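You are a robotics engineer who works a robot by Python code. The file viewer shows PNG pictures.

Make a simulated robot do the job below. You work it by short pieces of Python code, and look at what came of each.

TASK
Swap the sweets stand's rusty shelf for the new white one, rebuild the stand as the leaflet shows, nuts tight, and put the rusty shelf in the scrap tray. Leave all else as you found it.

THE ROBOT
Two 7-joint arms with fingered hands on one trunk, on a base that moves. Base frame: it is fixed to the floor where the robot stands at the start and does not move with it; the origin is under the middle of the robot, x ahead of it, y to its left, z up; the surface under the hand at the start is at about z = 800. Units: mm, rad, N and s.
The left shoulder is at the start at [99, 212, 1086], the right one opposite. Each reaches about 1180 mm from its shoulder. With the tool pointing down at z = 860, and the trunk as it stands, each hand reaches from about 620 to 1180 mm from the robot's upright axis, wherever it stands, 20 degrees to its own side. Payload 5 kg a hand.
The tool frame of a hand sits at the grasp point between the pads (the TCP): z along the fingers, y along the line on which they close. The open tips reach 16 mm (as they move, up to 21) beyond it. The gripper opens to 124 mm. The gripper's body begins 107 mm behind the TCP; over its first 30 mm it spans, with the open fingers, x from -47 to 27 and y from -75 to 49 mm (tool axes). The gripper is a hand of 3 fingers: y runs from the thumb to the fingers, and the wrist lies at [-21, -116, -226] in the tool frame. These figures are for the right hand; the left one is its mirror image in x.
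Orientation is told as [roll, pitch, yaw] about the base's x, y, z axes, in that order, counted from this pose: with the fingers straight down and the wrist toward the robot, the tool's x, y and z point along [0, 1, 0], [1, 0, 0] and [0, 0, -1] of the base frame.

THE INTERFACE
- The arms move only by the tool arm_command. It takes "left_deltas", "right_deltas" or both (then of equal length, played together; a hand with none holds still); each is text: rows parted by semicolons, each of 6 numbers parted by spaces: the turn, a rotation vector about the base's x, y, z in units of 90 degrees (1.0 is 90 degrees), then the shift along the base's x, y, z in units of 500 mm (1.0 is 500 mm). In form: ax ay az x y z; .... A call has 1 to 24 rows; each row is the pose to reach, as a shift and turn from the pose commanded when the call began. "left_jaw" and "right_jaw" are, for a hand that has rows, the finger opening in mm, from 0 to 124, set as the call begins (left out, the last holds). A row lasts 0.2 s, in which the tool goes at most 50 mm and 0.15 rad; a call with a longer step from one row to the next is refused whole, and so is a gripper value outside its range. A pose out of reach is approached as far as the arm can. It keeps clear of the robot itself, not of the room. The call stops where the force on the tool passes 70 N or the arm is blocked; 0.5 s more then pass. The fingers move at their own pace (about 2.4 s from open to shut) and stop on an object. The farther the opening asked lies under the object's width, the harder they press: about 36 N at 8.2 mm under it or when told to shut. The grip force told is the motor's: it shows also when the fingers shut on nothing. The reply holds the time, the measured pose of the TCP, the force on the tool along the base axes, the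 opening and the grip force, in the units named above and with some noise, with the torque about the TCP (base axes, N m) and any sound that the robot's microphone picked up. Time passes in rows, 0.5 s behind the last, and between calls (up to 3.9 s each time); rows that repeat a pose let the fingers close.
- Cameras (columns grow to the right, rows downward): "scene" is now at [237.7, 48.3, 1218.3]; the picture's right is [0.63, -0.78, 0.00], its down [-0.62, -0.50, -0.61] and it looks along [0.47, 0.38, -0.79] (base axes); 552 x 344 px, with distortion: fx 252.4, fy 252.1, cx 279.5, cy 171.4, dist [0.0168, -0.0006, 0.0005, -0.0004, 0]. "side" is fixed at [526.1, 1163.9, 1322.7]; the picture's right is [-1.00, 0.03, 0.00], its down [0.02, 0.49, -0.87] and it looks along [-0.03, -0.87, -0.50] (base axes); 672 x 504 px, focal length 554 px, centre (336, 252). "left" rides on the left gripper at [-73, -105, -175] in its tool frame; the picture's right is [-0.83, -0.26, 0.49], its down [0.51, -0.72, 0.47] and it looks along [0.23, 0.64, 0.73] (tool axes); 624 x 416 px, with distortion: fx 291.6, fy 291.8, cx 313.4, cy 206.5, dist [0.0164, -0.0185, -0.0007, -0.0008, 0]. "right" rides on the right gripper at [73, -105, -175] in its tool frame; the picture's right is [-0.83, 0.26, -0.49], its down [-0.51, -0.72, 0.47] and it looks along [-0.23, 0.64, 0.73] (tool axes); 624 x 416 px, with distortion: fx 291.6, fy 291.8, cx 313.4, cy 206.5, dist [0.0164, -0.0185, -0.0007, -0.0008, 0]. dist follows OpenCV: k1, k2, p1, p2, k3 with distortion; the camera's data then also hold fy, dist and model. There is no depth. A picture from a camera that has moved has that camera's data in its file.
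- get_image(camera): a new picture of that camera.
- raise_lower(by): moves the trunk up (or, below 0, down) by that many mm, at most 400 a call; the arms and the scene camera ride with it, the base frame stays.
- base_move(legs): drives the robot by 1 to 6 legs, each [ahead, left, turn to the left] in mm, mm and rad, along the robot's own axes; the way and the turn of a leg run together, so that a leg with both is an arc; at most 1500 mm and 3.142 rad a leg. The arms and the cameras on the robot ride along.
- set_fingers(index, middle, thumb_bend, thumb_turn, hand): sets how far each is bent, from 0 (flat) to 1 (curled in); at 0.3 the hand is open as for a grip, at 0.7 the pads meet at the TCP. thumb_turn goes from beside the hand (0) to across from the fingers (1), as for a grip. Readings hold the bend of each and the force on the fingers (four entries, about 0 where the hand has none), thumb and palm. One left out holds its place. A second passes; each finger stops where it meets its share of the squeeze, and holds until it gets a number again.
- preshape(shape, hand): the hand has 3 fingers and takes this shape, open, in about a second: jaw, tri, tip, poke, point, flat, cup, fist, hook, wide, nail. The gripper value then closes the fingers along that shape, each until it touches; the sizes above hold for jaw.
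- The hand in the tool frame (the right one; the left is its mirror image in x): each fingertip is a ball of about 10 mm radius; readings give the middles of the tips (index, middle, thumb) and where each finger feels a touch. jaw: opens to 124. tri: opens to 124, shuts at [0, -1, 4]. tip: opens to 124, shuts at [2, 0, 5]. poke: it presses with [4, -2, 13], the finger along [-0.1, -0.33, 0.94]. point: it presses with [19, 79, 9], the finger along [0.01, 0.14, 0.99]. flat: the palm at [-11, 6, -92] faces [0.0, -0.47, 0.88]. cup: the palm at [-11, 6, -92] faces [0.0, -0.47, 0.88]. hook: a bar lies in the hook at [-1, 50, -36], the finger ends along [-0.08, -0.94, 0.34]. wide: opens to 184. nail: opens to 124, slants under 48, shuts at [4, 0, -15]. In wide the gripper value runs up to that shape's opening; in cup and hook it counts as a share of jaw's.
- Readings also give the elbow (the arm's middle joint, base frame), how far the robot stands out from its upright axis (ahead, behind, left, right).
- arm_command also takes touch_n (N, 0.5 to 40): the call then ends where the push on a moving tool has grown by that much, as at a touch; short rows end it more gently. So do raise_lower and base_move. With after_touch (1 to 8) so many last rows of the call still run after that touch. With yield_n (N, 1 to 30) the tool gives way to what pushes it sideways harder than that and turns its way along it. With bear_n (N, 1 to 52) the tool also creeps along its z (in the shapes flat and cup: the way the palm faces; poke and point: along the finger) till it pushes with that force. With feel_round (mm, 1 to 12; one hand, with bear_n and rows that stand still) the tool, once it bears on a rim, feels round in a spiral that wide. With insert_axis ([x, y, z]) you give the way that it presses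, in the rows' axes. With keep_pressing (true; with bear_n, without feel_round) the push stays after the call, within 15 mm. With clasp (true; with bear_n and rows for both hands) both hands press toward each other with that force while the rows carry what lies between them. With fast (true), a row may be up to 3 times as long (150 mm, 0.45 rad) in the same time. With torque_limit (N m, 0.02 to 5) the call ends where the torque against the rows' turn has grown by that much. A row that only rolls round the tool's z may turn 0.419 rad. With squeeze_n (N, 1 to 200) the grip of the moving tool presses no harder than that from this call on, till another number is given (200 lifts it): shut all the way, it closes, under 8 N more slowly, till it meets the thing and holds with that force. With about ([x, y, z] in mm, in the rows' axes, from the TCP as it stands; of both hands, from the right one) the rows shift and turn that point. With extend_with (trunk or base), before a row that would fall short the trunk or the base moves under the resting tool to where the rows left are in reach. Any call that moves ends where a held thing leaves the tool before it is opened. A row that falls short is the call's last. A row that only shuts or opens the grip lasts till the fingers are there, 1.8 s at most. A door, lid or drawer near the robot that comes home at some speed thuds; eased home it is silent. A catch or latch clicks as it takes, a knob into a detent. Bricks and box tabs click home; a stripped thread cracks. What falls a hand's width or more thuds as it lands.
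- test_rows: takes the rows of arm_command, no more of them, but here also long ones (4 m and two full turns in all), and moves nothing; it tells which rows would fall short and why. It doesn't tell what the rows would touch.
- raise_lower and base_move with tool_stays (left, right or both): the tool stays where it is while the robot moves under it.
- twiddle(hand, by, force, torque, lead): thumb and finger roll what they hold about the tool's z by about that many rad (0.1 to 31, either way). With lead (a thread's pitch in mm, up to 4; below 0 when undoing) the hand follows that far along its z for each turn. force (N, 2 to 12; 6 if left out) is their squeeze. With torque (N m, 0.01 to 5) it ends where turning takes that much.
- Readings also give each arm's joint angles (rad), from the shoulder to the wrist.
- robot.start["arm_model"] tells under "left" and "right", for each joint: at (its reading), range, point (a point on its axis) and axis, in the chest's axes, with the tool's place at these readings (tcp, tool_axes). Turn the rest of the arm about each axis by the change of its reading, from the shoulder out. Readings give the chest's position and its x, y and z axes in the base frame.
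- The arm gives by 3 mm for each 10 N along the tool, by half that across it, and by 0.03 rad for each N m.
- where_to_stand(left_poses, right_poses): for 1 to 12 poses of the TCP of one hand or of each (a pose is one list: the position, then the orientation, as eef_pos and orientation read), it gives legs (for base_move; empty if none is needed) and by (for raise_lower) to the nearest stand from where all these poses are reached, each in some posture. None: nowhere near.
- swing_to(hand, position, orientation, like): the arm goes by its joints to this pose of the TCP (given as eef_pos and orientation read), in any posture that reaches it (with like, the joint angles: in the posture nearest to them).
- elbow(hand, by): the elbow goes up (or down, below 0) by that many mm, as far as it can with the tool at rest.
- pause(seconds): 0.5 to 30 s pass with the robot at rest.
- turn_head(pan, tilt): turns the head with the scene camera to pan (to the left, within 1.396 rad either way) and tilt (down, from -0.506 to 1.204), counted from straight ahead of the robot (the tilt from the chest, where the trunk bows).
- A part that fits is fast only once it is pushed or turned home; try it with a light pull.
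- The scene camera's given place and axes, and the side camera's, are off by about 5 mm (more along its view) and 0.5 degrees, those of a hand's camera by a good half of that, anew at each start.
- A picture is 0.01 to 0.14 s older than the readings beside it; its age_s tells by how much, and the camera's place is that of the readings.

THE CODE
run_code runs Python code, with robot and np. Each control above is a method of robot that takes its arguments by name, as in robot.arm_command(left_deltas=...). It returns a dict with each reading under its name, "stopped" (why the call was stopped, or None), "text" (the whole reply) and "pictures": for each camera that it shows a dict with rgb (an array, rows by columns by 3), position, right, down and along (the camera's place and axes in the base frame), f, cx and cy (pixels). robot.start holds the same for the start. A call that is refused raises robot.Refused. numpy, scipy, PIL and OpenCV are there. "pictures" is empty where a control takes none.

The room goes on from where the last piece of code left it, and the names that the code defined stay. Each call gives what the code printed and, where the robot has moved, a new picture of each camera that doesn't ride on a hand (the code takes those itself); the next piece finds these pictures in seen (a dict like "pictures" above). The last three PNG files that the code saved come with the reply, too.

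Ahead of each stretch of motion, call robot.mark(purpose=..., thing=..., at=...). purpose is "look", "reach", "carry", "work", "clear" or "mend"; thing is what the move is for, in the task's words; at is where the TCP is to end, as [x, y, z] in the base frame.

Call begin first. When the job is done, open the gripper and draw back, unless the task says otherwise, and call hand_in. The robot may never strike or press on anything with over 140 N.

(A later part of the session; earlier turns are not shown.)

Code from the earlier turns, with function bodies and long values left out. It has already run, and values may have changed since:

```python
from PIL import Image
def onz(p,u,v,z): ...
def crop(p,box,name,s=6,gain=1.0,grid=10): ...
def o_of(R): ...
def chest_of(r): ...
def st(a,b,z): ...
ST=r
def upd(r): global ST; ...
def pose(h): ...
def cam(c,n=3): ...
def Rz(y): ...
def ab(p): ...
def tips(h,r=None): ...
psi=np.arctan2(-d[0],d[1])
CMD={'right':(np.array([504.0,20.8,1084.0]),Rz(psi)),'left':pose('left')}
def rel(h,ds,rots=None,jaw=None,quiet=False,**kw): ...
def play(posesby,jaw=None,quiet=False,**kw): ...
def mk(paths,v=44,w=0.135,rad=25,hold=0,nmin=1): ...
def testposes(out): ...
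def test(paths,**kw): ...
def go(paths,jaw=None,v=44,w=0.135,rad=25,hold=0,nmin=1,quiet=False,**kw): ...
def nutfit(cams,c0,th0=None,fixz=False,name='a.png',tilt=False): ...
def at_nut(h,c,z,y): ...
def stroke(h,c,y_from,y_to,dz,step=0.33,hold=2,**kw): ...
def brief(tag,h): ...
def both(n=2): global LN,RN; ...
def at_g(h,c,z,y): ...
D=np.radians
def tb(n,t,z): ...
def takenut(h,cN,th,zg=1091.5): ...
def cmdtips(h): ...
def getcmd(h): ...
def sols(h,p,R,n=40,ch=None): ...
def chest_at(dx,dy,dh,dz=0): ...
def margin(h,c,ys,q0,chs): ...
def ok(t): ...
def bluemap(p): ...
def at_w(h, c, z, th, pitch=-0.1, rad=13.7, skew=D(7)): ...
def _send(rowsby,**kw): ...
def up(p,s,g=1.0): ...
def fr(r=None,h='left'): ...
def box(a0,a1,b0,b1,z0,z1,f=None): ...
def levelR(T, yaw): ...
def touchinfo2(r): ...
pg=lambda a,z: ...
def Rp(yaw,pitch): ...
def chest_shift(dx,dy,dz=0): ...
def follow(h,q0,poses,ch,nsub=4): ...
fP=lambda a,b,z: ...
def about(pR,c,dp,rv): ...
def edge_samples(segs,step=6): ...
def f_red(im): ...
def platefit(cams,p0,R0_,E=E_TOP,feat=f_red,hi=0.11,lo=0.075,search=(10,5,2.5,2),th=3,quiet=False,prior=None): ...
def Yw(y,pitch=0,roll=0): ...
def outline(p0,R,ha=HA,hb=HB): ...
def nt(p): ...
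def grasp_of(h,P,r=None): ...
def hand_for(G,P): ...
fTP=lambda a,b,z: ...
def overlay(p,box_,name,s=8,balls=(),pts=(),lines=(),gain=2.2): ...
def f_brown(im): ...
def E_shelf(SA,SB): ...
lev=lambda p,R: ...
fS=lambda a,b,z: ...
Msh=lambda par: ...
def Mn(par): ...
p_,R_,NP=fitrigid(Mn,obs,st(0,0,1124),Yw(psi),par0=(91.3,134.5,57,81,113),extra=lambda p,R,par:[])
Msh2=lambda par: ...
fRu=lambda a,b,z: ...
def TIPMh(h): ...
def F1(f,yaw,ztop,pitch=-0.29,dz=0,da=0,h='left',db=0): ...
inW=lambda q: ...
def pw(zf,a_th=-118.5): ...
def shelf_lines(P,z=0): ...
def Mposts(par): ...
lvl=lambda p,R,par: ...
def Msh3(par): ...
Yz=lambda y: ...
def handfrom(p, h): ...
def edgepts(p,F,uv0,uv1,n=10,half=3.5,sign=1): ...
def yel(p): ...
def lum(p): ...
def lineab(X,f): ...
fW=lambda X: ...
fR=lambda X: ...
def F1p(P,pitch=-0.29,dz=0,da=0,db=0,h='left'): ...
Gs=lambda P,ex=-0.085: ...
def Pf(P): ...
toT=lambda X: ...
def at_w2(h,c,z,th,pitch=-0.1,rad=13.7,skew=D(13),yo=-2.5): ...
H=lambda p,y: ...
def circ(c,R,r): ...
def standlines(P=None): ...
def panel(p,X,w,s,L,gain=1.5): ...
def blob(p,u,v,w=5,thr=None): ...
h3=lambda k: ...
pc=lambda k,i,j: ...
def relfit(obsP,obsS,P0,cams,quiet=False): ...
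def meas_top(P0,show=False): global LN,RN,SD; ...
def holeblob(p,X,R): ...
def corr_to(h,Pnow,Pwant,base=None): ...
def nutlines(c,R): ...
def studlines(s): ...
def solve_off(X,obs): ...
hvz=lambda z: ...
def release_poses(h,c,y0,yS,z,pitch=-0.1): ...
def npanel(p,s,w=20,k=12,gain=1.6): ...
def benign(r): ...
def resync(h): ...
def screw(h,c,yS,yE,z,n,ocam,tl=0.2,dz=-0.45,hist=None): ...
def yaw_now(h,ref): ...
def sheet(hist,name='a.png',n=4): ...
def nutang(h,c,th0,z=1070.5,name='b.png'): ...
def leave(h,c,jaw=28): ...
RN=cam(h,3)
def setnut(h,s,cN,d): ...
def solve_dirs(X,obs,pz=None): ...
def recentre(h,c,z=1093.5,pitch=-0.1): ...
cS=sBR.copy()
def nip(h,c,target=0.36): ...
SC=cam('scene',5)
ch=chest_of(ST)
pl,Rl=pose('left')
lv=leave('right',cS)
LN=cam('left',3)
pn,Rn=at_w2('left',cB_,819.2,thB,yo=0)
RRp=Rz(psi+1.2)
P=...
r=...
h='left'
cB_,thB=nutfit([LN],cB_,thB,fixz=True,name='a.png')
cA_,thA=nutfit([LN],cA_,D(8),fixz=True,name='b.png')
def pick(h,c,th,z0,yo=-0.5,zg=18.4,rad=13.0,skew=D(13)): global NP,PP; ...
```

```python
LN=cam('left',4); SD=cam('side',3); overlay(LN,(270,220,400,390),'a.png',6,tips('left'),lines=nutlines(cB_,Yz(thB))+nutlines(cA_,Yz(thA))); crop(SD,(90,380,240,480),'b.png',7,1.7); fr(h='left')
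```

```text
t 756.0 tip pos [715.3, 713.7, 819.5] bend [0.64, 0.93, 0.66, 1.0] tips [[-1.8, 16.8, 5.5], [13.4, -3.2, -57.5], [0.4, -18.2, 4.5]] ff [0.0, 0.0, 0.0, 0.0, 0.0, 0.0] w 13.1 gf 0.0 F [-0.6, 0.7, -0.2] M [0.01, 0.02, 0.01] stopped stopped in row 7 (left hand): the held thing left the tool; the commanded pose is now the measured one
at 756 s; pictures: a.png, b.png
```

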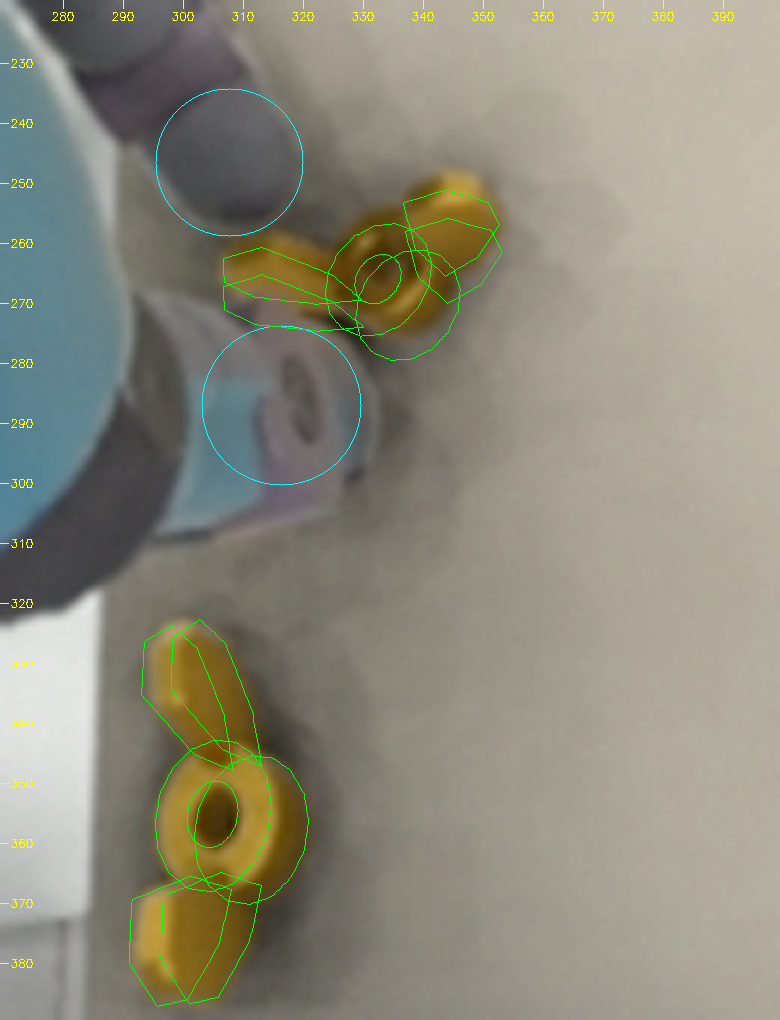

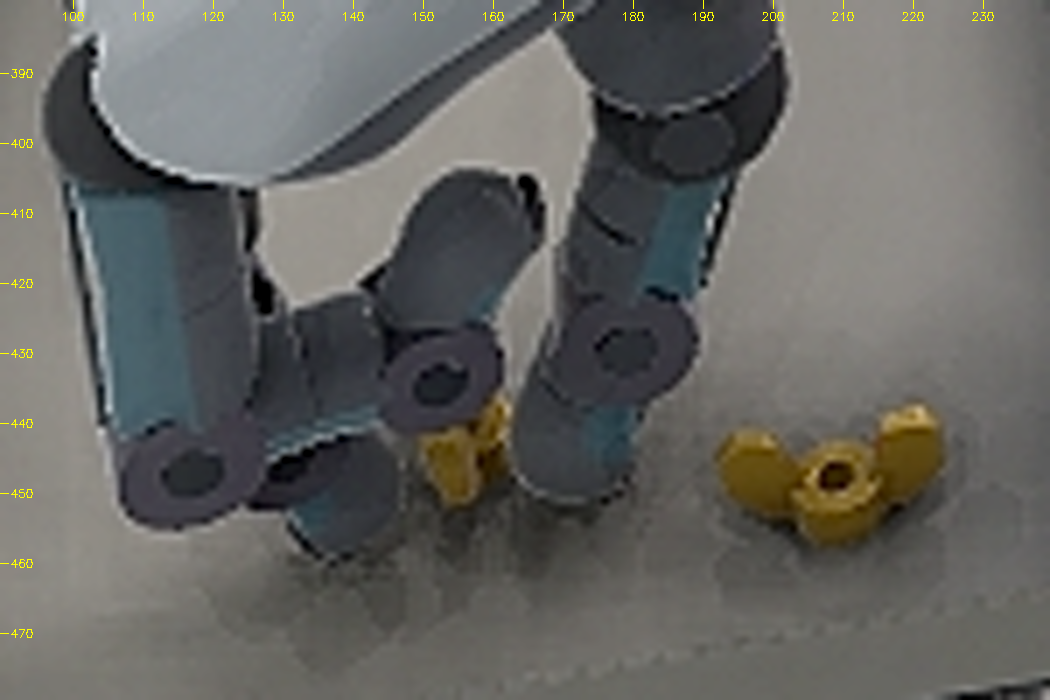

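```python
p0,R0=CMD[h]; print(p0)
r=play({h:[(np.r_[p0[:2],818.5]+R0@np.array([0,.7,0])*[1,1,0],R0)]*2},jaw={h:0},squeeze_n=12,quiet=True); fr(h=h)
if r['stopped']: resync(h); r=rel(h,[np.zeros(3)]*2,jaw=0,quiet=True); fr(h=h)
NP=cam(h,4); PP=pose(h); overlay(NP,(290,230,370,310),'c.png',12,tips(h))
sBL=st(69.3,125.2,0); sFL=st(-69.3,125.2,0)
ySL,yEL=psi+D(25),psi-D(170)
GL=np.array([-14.,-3,18.4]); p0,R0=CMD[h]
for nm,s in (('FL',sFL),('BL',sBL)):
    Rn=Rp(ySL,-0.1); hv=s+[0,0,1090]-Rn@GL
    P={h:[(p0+[0,0,60],R0),(st(70,330,1080),Rn),(hv+[0,50,35],Rn),(hv+[0,0,15],Rn),(hv,Rn)]+[at_nut(h,s,1091,y) for y in np.linspace(ySL,yEL,4)]}
    ps=mk(P)[h]; out=follow(h,ST['left_joint angles'],ps[::2],chest_of(ST)); print(nm,max(o[0] for o in out),min(o[1] for o in out),out[-1][2].round(2))
```

```text
[715.30835933 713.74438547 819.38651402]
t 756.9 tip pos [716.5, 714.7, 819.3] bend [0.68, 0.93, 0.69, 1.0] tips [[-3.2, 7.3, 6.8], [13.4, -3.2, -57.5], [0.1, -12.1, 5.0]] ff [4.1, 0.0, 0.0, 0.1, 4.1, 0.0] w 0.0 gf 11.9 F [0.1, 0.1, 0.4] M [0.03, -0.03, 0.0] stopped None
left_touch [[-1.9, 0.7, 4.6], None, [-1.9, -3.5, 4.1]]
FL 0.0 0.05 [ 1.84  1.02 -1.4   1.79  2.13 -1.96 -1.95]
BL 0.0 0.03 [ 2.01  0.8  -1.64  1.32  2.13 -1.97 -2.2 ]
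at 757 s; pictures: scene, side, c.png
```

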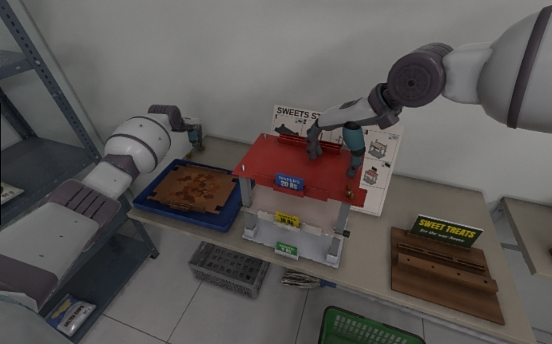

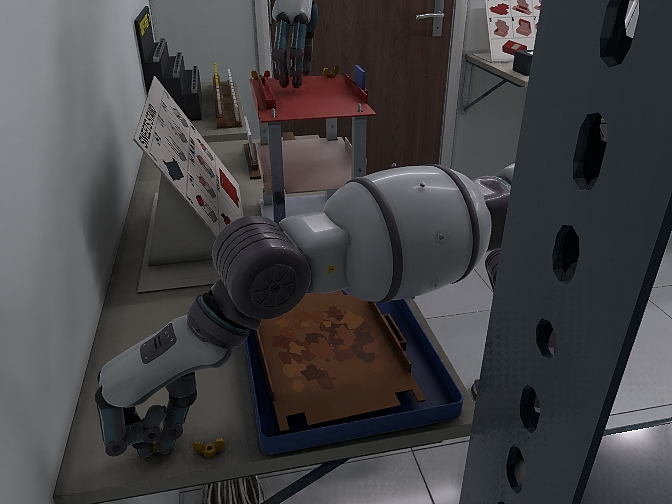

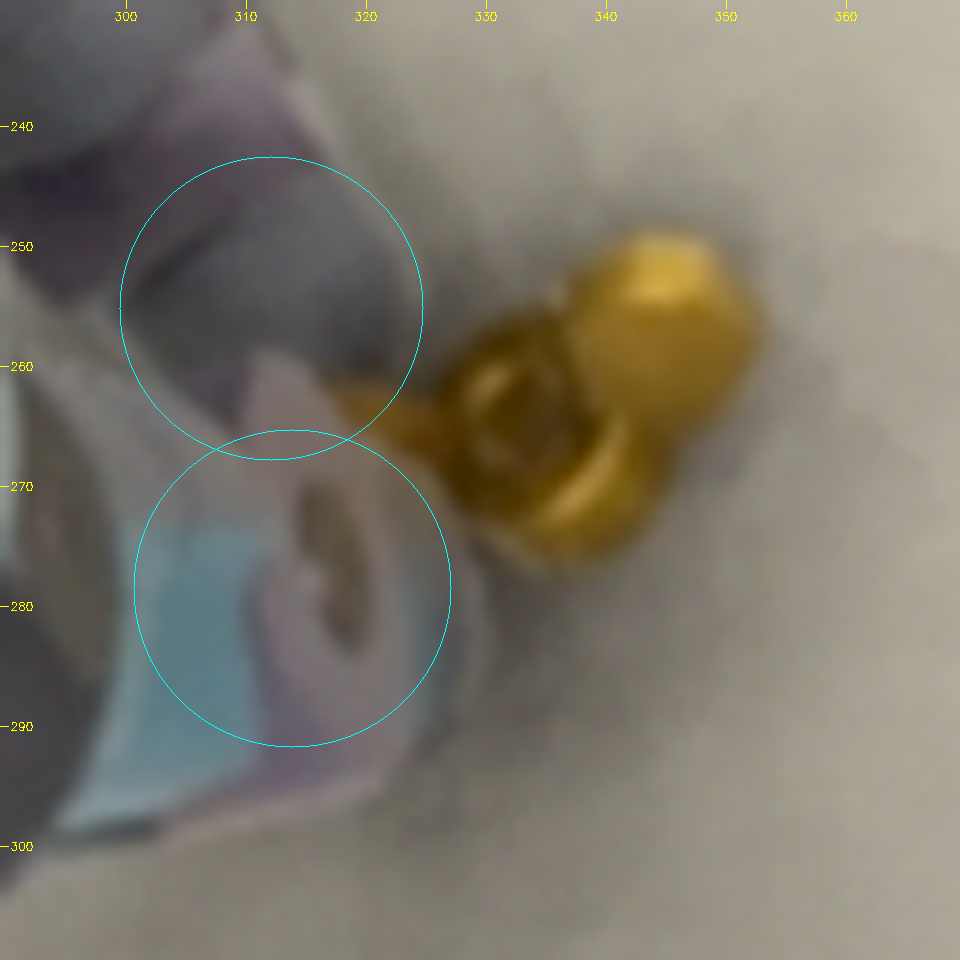

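```python
pl,Rl=PP; Xh=onz(NP,333,264,808); GL=Rl.T@(np.r_[Xh[:2],800]-pl); Xw=onz(NP,344.7,252.8,819); thN=np.arctan2(*(Xw-Xh)[1::-1])-o_of(Rl)[2]; print(GL.round(1),np.degrees(thN))
Rn=Rp(ySL,-0.1); hv=sBL+[0,0,1089]-Rn@GL
robot.mark(purpose='carry',thing='third wing nut',at=list((hv-[0,0,14.7]).round(1)))
r=play({h:[(p0+[0,0,z],R0) for z in (1,5,14,27)]},quiet=True); fr(h=h)
LN=cam(h,3); overlay(LN,(290,230,370,310),'c.png',12,tips(h))
P={h:[(p0+[-5,-10,80],R0),(st(100,330,1070),Rn),(hv+[0,50,30],Rn),(hv+[0,0,15],Rn),(hv,Rn)]}
if r.get(h+'_touch') and not r['stopped'] and r[h+'_finger forces'][0]>4 and ok(test(P)):
    r=go(P,hold=2,rad=15); fr(h=h)
    robot.mark(purpose='work',thing='top of the stand, held steady',at=list(st(0,-72,1087).round(1)))
    r=rel('right',[[0,0,-4],[0,0,-7]]+[[0,0,-7]]*4,bear_n=20,keep_pressing=True,quiet=True); fr(h='right'); resync('right')
    both(5); SC=cam('scene',5); SD=cam('side',5)
    pl,Rl=pose(h); cN=pl+Rl@GL; print(ab(cN)-[69.3,125.2,0]); RNut=Yz(ySL+thN)
    L=nutlines(cN,RNut)+studlines(sBL)
    ims=[panel(LN,sBL+[0,0,1088],25,10,L,1.9),panel(RN,sBL+[0,0,1085],20,12.5 and 12,L),panel(SC,sBL+[0,0,1085],12,20,L,1.5),panel(SD,sBL+[0,0,1085],12,20,L,1.5)]
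    ims=[np.pad(i,((0,1000-i.shape[0]),(0,0),(0,0))) for i in ims]
    Image.fromarray(np.hstack(ims)).save('a.png')
```

```text
[-15.5  -6.5  18.8] -105.30902686389801
t 758.2 tip pos [715.6, 713.9, 844.0] bend [0.67, 1.0, 0.69, 1.0] tips [[-4.3, 7.4, 6.5], [12.7, -3.0, -69.6], [0.6, -10.9, 2.5]] ff [11.6, 0.1, 0.0, 0.0, 11.8, 0.0] w 0.0 gf 12.1 F [-0.3, 0.1, -0.8] M [0.04, -0.02, -0.01] stopped None
left_touch [[-3.6, -0.2, 4.8], None, [-1.3, -4.2, 4.5]]
['every row is in reach']
t 761.9 stopped: None
left pos [586.4, 305.8, 1107.9] ori [-0.001, -0.099, 0.584] err [ 0.1  0.8 -0.5] [-0.001  0.    -0.002] F [-0.5, -0.8, 0.2] M [0.01, -0.02, 0.02] w 0.0 gf 11.5 q [1.075, 0.773, -0.384, 2.114, 0.431, -1.946, 0.974]
t 761.9 tip pos [586.4, 305.8, 1107.9] bend [0.67, 1.0, 0.69, 1.0] tips [[-4.6, 6.9, 5.8], [13.1, -2.3, -71.7], [0.6, -10.9, 2.5]] ff [12.6, 0.1, 0.0, 0.1, 12.6, 0.0] w 0.0 gf 11.5 F [0.24, 0.33, -0.07] M [0.01, -0.02, 0.02] stopped None
left_touch [[-2.6, 0.3, 4.6], None, [-1.5, -4.1, 4.1]]
t 763.3 jaw pos [551.8, 84.0, 1086.0] bend [0.45, 0.45, 0.45, 0.99] tips [[8.1, 48.5, 5.1], [-16.4, 49.4, 3.9], [0.0, -50.1, 3.4]] ff [3.7, 7.7, 0.1, 0.0, 8.9, 0.1] w 77.4 gf 0.0 F [1.13, -0.37, 22.24] M [0.05, 0.0, 0.02] stopped None
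right_touch [[13.6, 52.8, 14.6], [-9.9, 48.4, 17.0], [4.8, -57.3, 15.4]]
[  -1.9    1.5 1087.8]
at 763 s; pictures: scene, side, c.png, tmp.png, a.png
```

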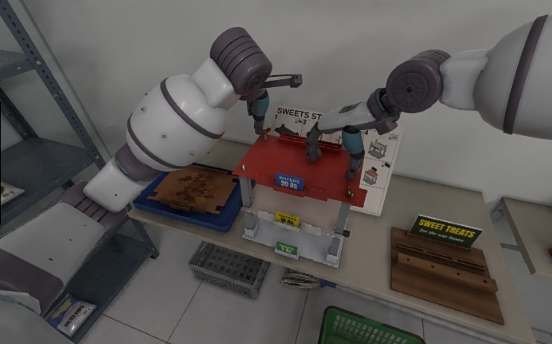

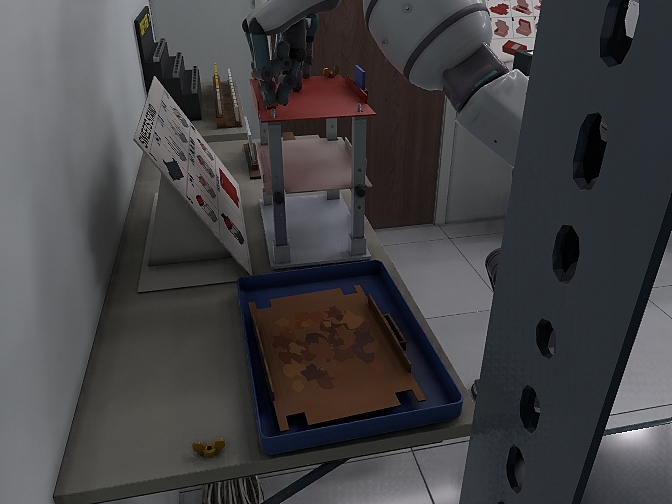

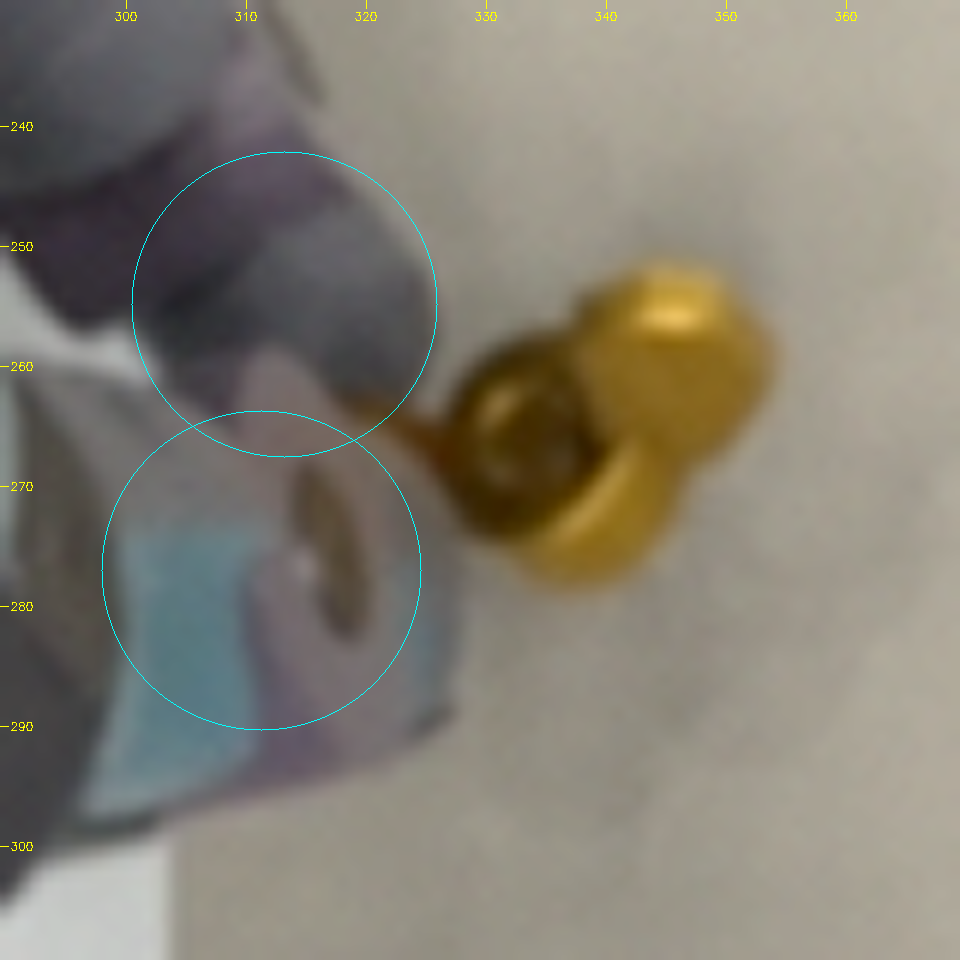

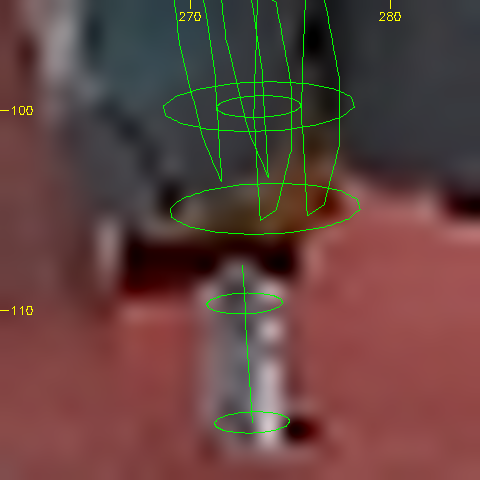

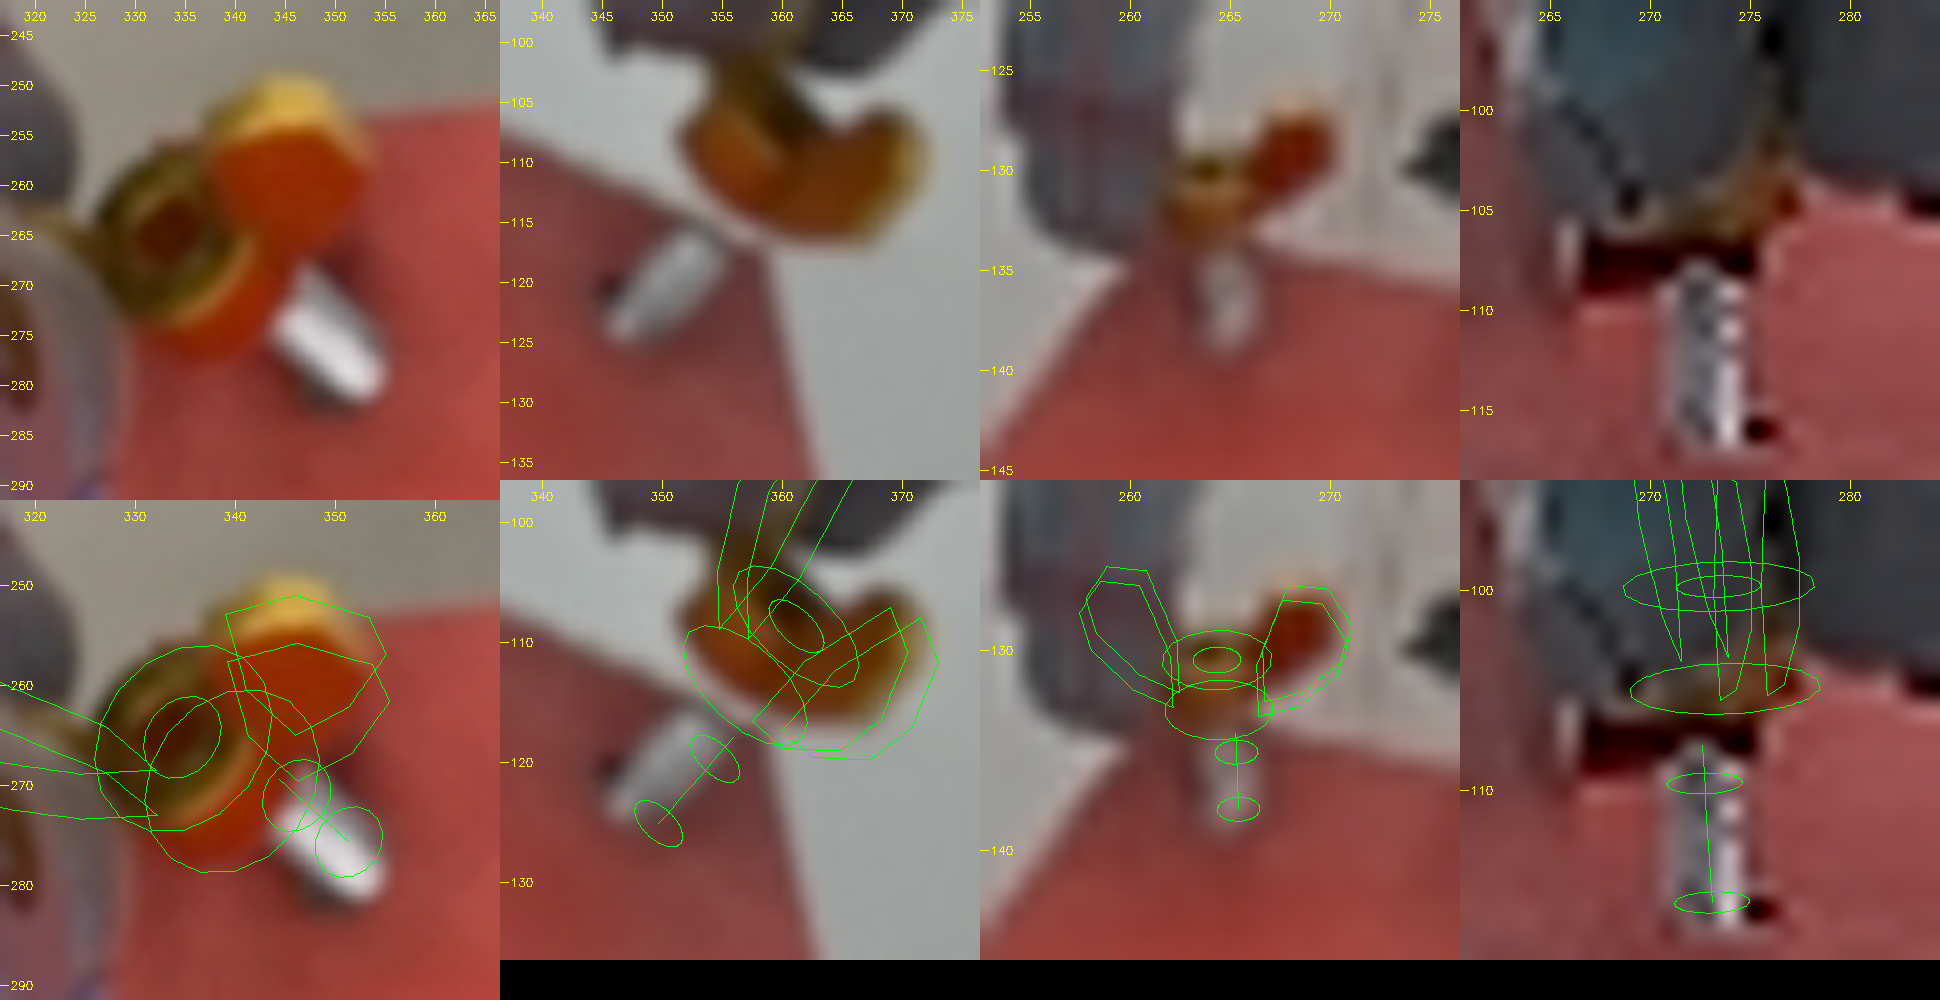

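```python
d=solve_off(cN+[0,0,4],[(LN,(-1.4,-2.8),.8),(RN,(1.3,-.4),.6),(SC,(0.3,-.1),.4),(SD,(-.3,0),.5)])
def twiston(h,s,cN,d,ang=24):
    e=cN+d-s; print('nut vs stud',e.round(1)); p0,Rn=CMD[h]; c_=np.r_[-e[:2],0]; z0=e[2]
    r=play({h:[(p0+c_*f+[0,0,z-z0],Rn) for f,z in ((.8,z0-1.5),(1,1085),(1,1083.8))]},touch_n=2.5,quiet=True); brief('near',h)
    if r['stopped']: resync(h)
    p0,Rn=CMD[h]; cA=np.r_[s[:2],1083]; ps=[]; n=10
    for k in range(1,n+1):
        f=k/n; rr=1.0*np.sin(np.pi*f)**.7; a=2*np.pi*1.4*f
        ps.append(about((p0,Rn),cA,[rr*np.cos(a),rr*np.sin(a),0],[0,0,-D(ang)*f]))
    r=play({h:ps},bear_n=1.6,quiet=True); brief('twist',h)
    CMD[h]=(getcmd(h),pose(h)[1] if r['stopped'] else ps[-1][1]); print('sank',(CMD[h][0]-p0)[2].round(1))
def look4(s,RNut,z=1074.3):
    global SC,SD
    both(4); SC=cam('scene',4); SD=cam('side',4); L=nutlines(np.r_[s[:2],z],RNut)+studlines(s)
    ims=[panel(LN,s+[0,0,1085],25,10,L,1.9),panel(RN,s+[0,0,1082],20,12,L),panel(SC,s+[0,0,1082],12,20,L,1.5),panel(SD,s+[0,0,1082],12,20,L,1.5)]
    Image.fromarray(np.hstack([np.pad(i,((0,1000-i.shape[0]),(0,0),(0,0))) for i in ims])).save('a.png')
robot.mark(purpose='carry',thing='third wing nut',at=list((hv-[0,0,14.7]).round(1)))
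twiston(h,sBL,cN,d); look4(sBL,Yz(ySL+thN-D(24)))
```

```text
off [1.3 1.  0.6] sd [0.45 0.64 0.54] res [ 0.5  1.  -0.2  0.1 -0.9 -1.  -1.2 -0.4]
nut vs stud [  -0.8    2.2 1088.4]
near t 765.2 stop None z 1104.3 err [-0.4  1.2  0.5] F [0.4, -1.4, 0.1] Mz 0.0 w 0.0 touch [[-3.3, -0.1, 5.5], None, [-2.3, -3.4, 4.9]] ff [12.6  0.1 12.6] []
twist t 767.7 stop None z 1100.1 err [-0.1  0.  -0.1] F [-0.6, 0.3, -0.3] Mz 0.0 w 0.0 touch [[-2.3, -0.7, 4.7], None, [-2.1, -4.8, 5.1]] ff [12.3  0.1 12.8] []
sank -4.7
at 768 s; pictures: scene, side, tmp.png, a.png
```

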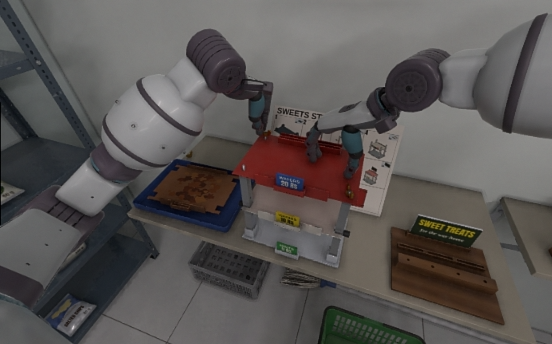

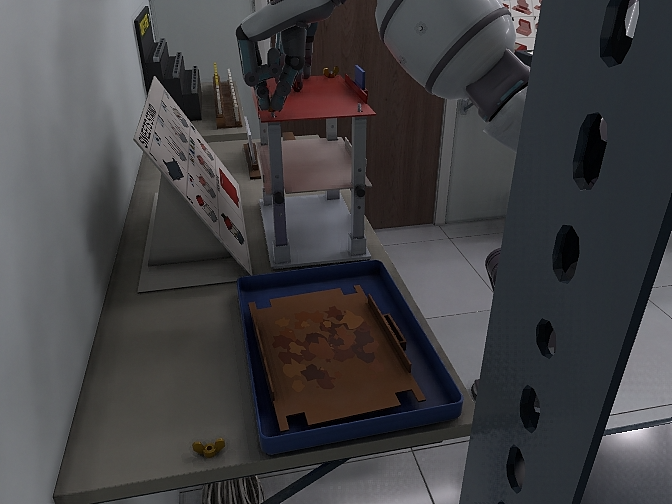

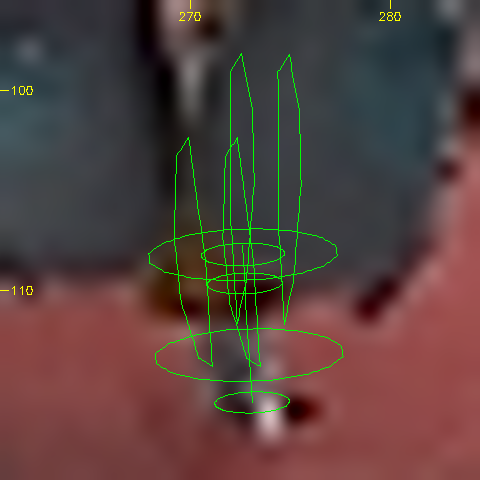

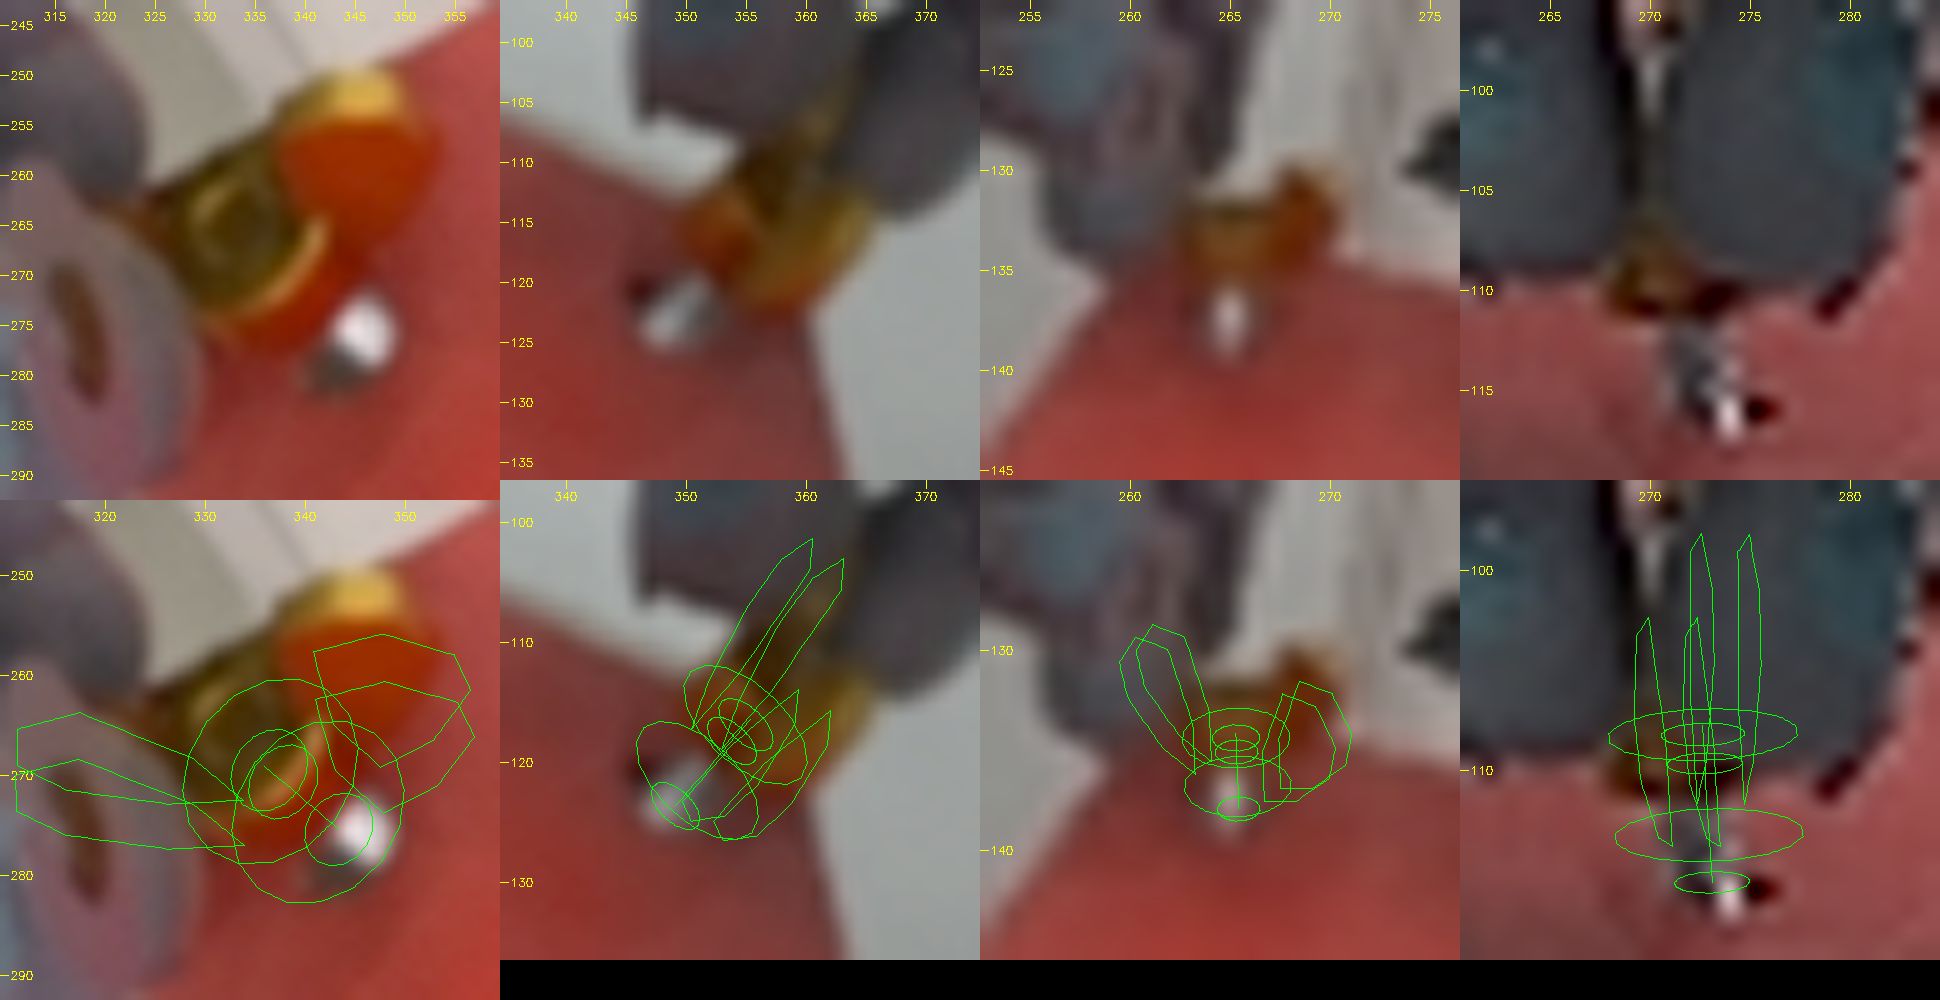

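```python
p0,Rn=CMD[h]; cA=np.r_[sBL[:2],1083]
r=play({h:[about((p0,Rn),cA,[0,0,-dz],[0,0,-D(a_)]) for dz,a_ in ((1.5,1.5),(3.2,3),(4.8,4.5),(6,5.5),(7,6))]},touch_n=2.5,quiet=True); brief('set',h)
if r['stopped']: CMD[h]=(getcmd(h),pose(h)[1])
print((CMD[h][0]-p0).round(1)); look4(sBL,Yz(ySL+thN-D(29)))
```

```text
set t 769.4 stop stopped in row 5 (left hand): the force on the tool changed by as much as was asked; the commanded pose now lies on the row's line, as far along as the tool got z 1095.8 err [-0.1 -0.1 -0.1] F [-1.0, -0.6, -0.5] Mz -0.01 w 0.0 touch [[-2.2, 0.2, 4.9], None, [-2.8, -3.4, 3.5]] ff [13.6  0.1 14.6] []
[ 1.9  0.2 -6.2]
at 769 s; pictures: scene, side, tmp.png, a.png
```

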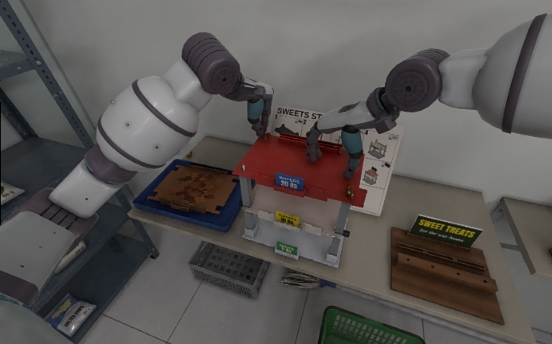

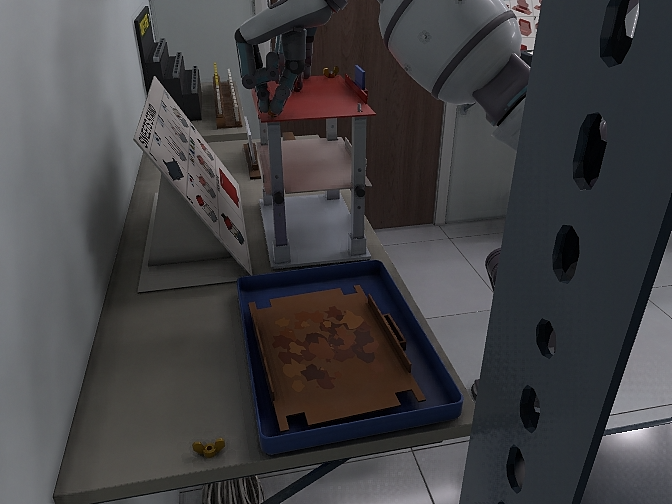

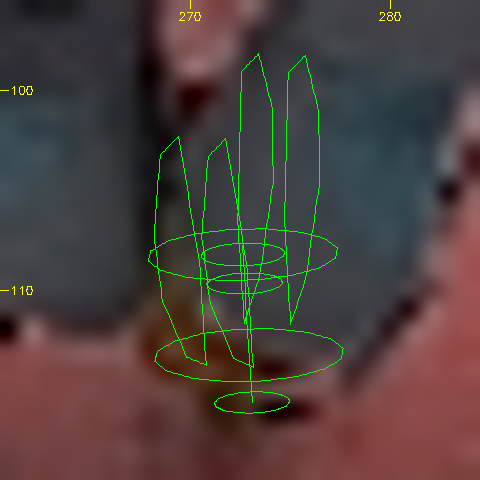

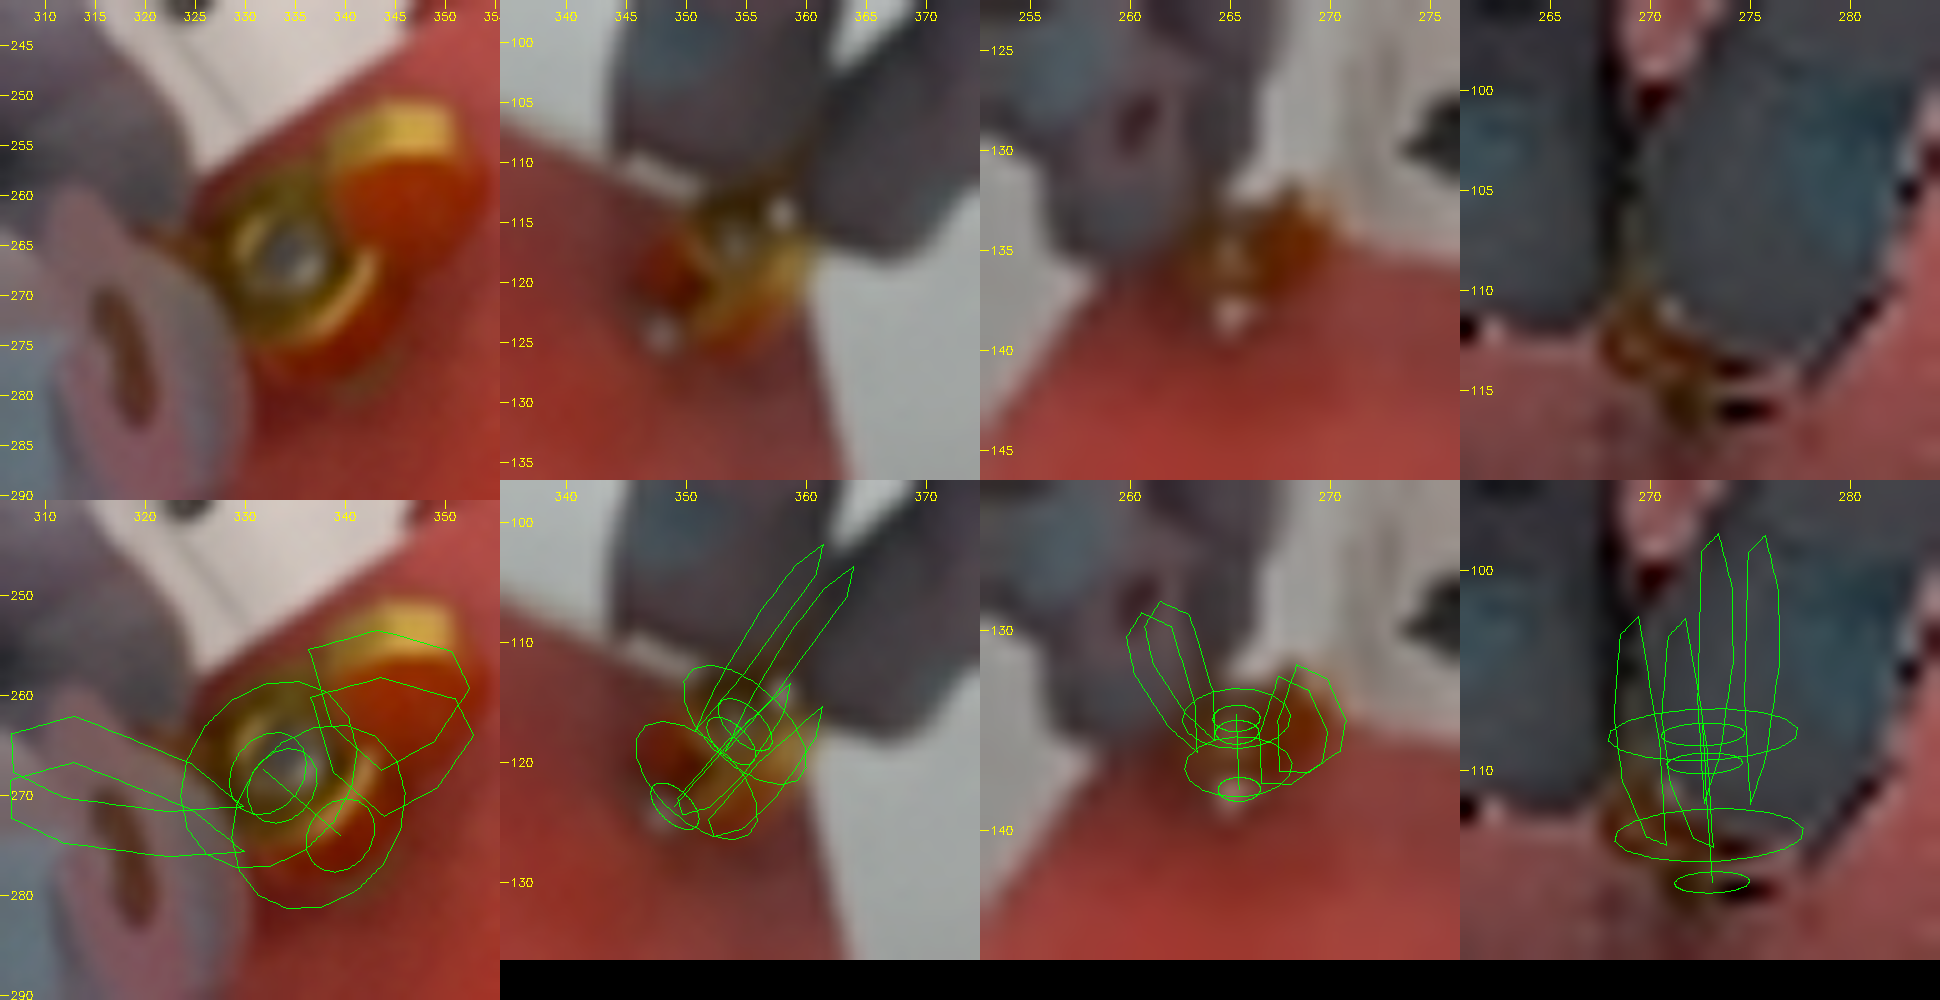

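```python
cS=sBL+[0.3,0.3,0]
robot.mark(purpose='work',thing='back left wing nut',at=list(at_nut(h,cS,1089.5,yEL)[0].round(1)))
y0=recentre(h,cS); z=1093.5; print(np.degrees(y0-psi),ST['left_joint angles'])
t1=testposes({h:[at_nut(h,cS,z,y) for y in np.linspace(y0,yEL,8)]+[at_nut(h,cS,z+25,y) for y in np.linspace(yEL,ySL,10)]+[at_nut(h,cS,1089.5,ySL)]})
if ok(t1) and not ST['stopped']:
    hist=[npanel(cam('right',3),cS)]
    r=stroke(h,cS,y0,yEL,-0.3,step=0.3,hold=0,torque_limit=0.15,jaw={h:21}); brief('turn 0',h); z-=0.3; print(ST['left_joint angles'],ST['left_elbow'])
    if r['stopped']: resync(h)
    hist.append(npanel(cam('right',3),cS))
    if benign(r):
        z,why=screw(h,cS,ySL,yEL,z,2,'right',hist=hist,tl=0.15); print(z,why)
    sheet(hist)
```

```text
centre t 772.0 stop None z 1095.4 err [-0.3  1.6  1.9] F [0.8, -0.6, 0.2] Mz 0.02 w 27.1 touch None ff [0.  0.1 0. ] []
-4.721182772623526 [1.044, 0.834, -0.319, 2.035, 0.789, -1.693, 0.569]
['every row is in reach']
turn 0 t 774.7 stop None z 1093.5 err [-2.5  0.3  0.3] F [-2.7, -1.3, 2.1] Mz 0.03 w 20.6 touch [[-7.2, 7.6, 4.1], None, [5.1, -6.5, 0.9]] ff [3.3 0.  1. ] []
[1.969, 0.792, -1.587, 1.316, 2.08, -2.014, -2.229] [298.8, 476.6, 1309.9]
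turn yaw -170 t 781.6 stop None z 1093.8 err [-1.1 -0.6  1. ] F [-0.1, -2.1, 0.7] Mz 0.04 w 23.1 touch [[-9.0, 14.9, 5.4], None, [6.7, -13.7, 2.8]] ff [1.9 0.  0.9] []
turn yaw -170 t 788.2 stop None z 1092.9 err [ 0.6 -1.3  0.6] F [0.0, -1.0, -0.8] Mz 0.0 w 17.8 touch [[-8.6, 13.8, 5.2], None, [7.4, -11.6, 3.3]] ff [2.  0.1 0.6] []
1092.3 None
at 788 s; pictures: scene, side, tmp.png, a.png
```

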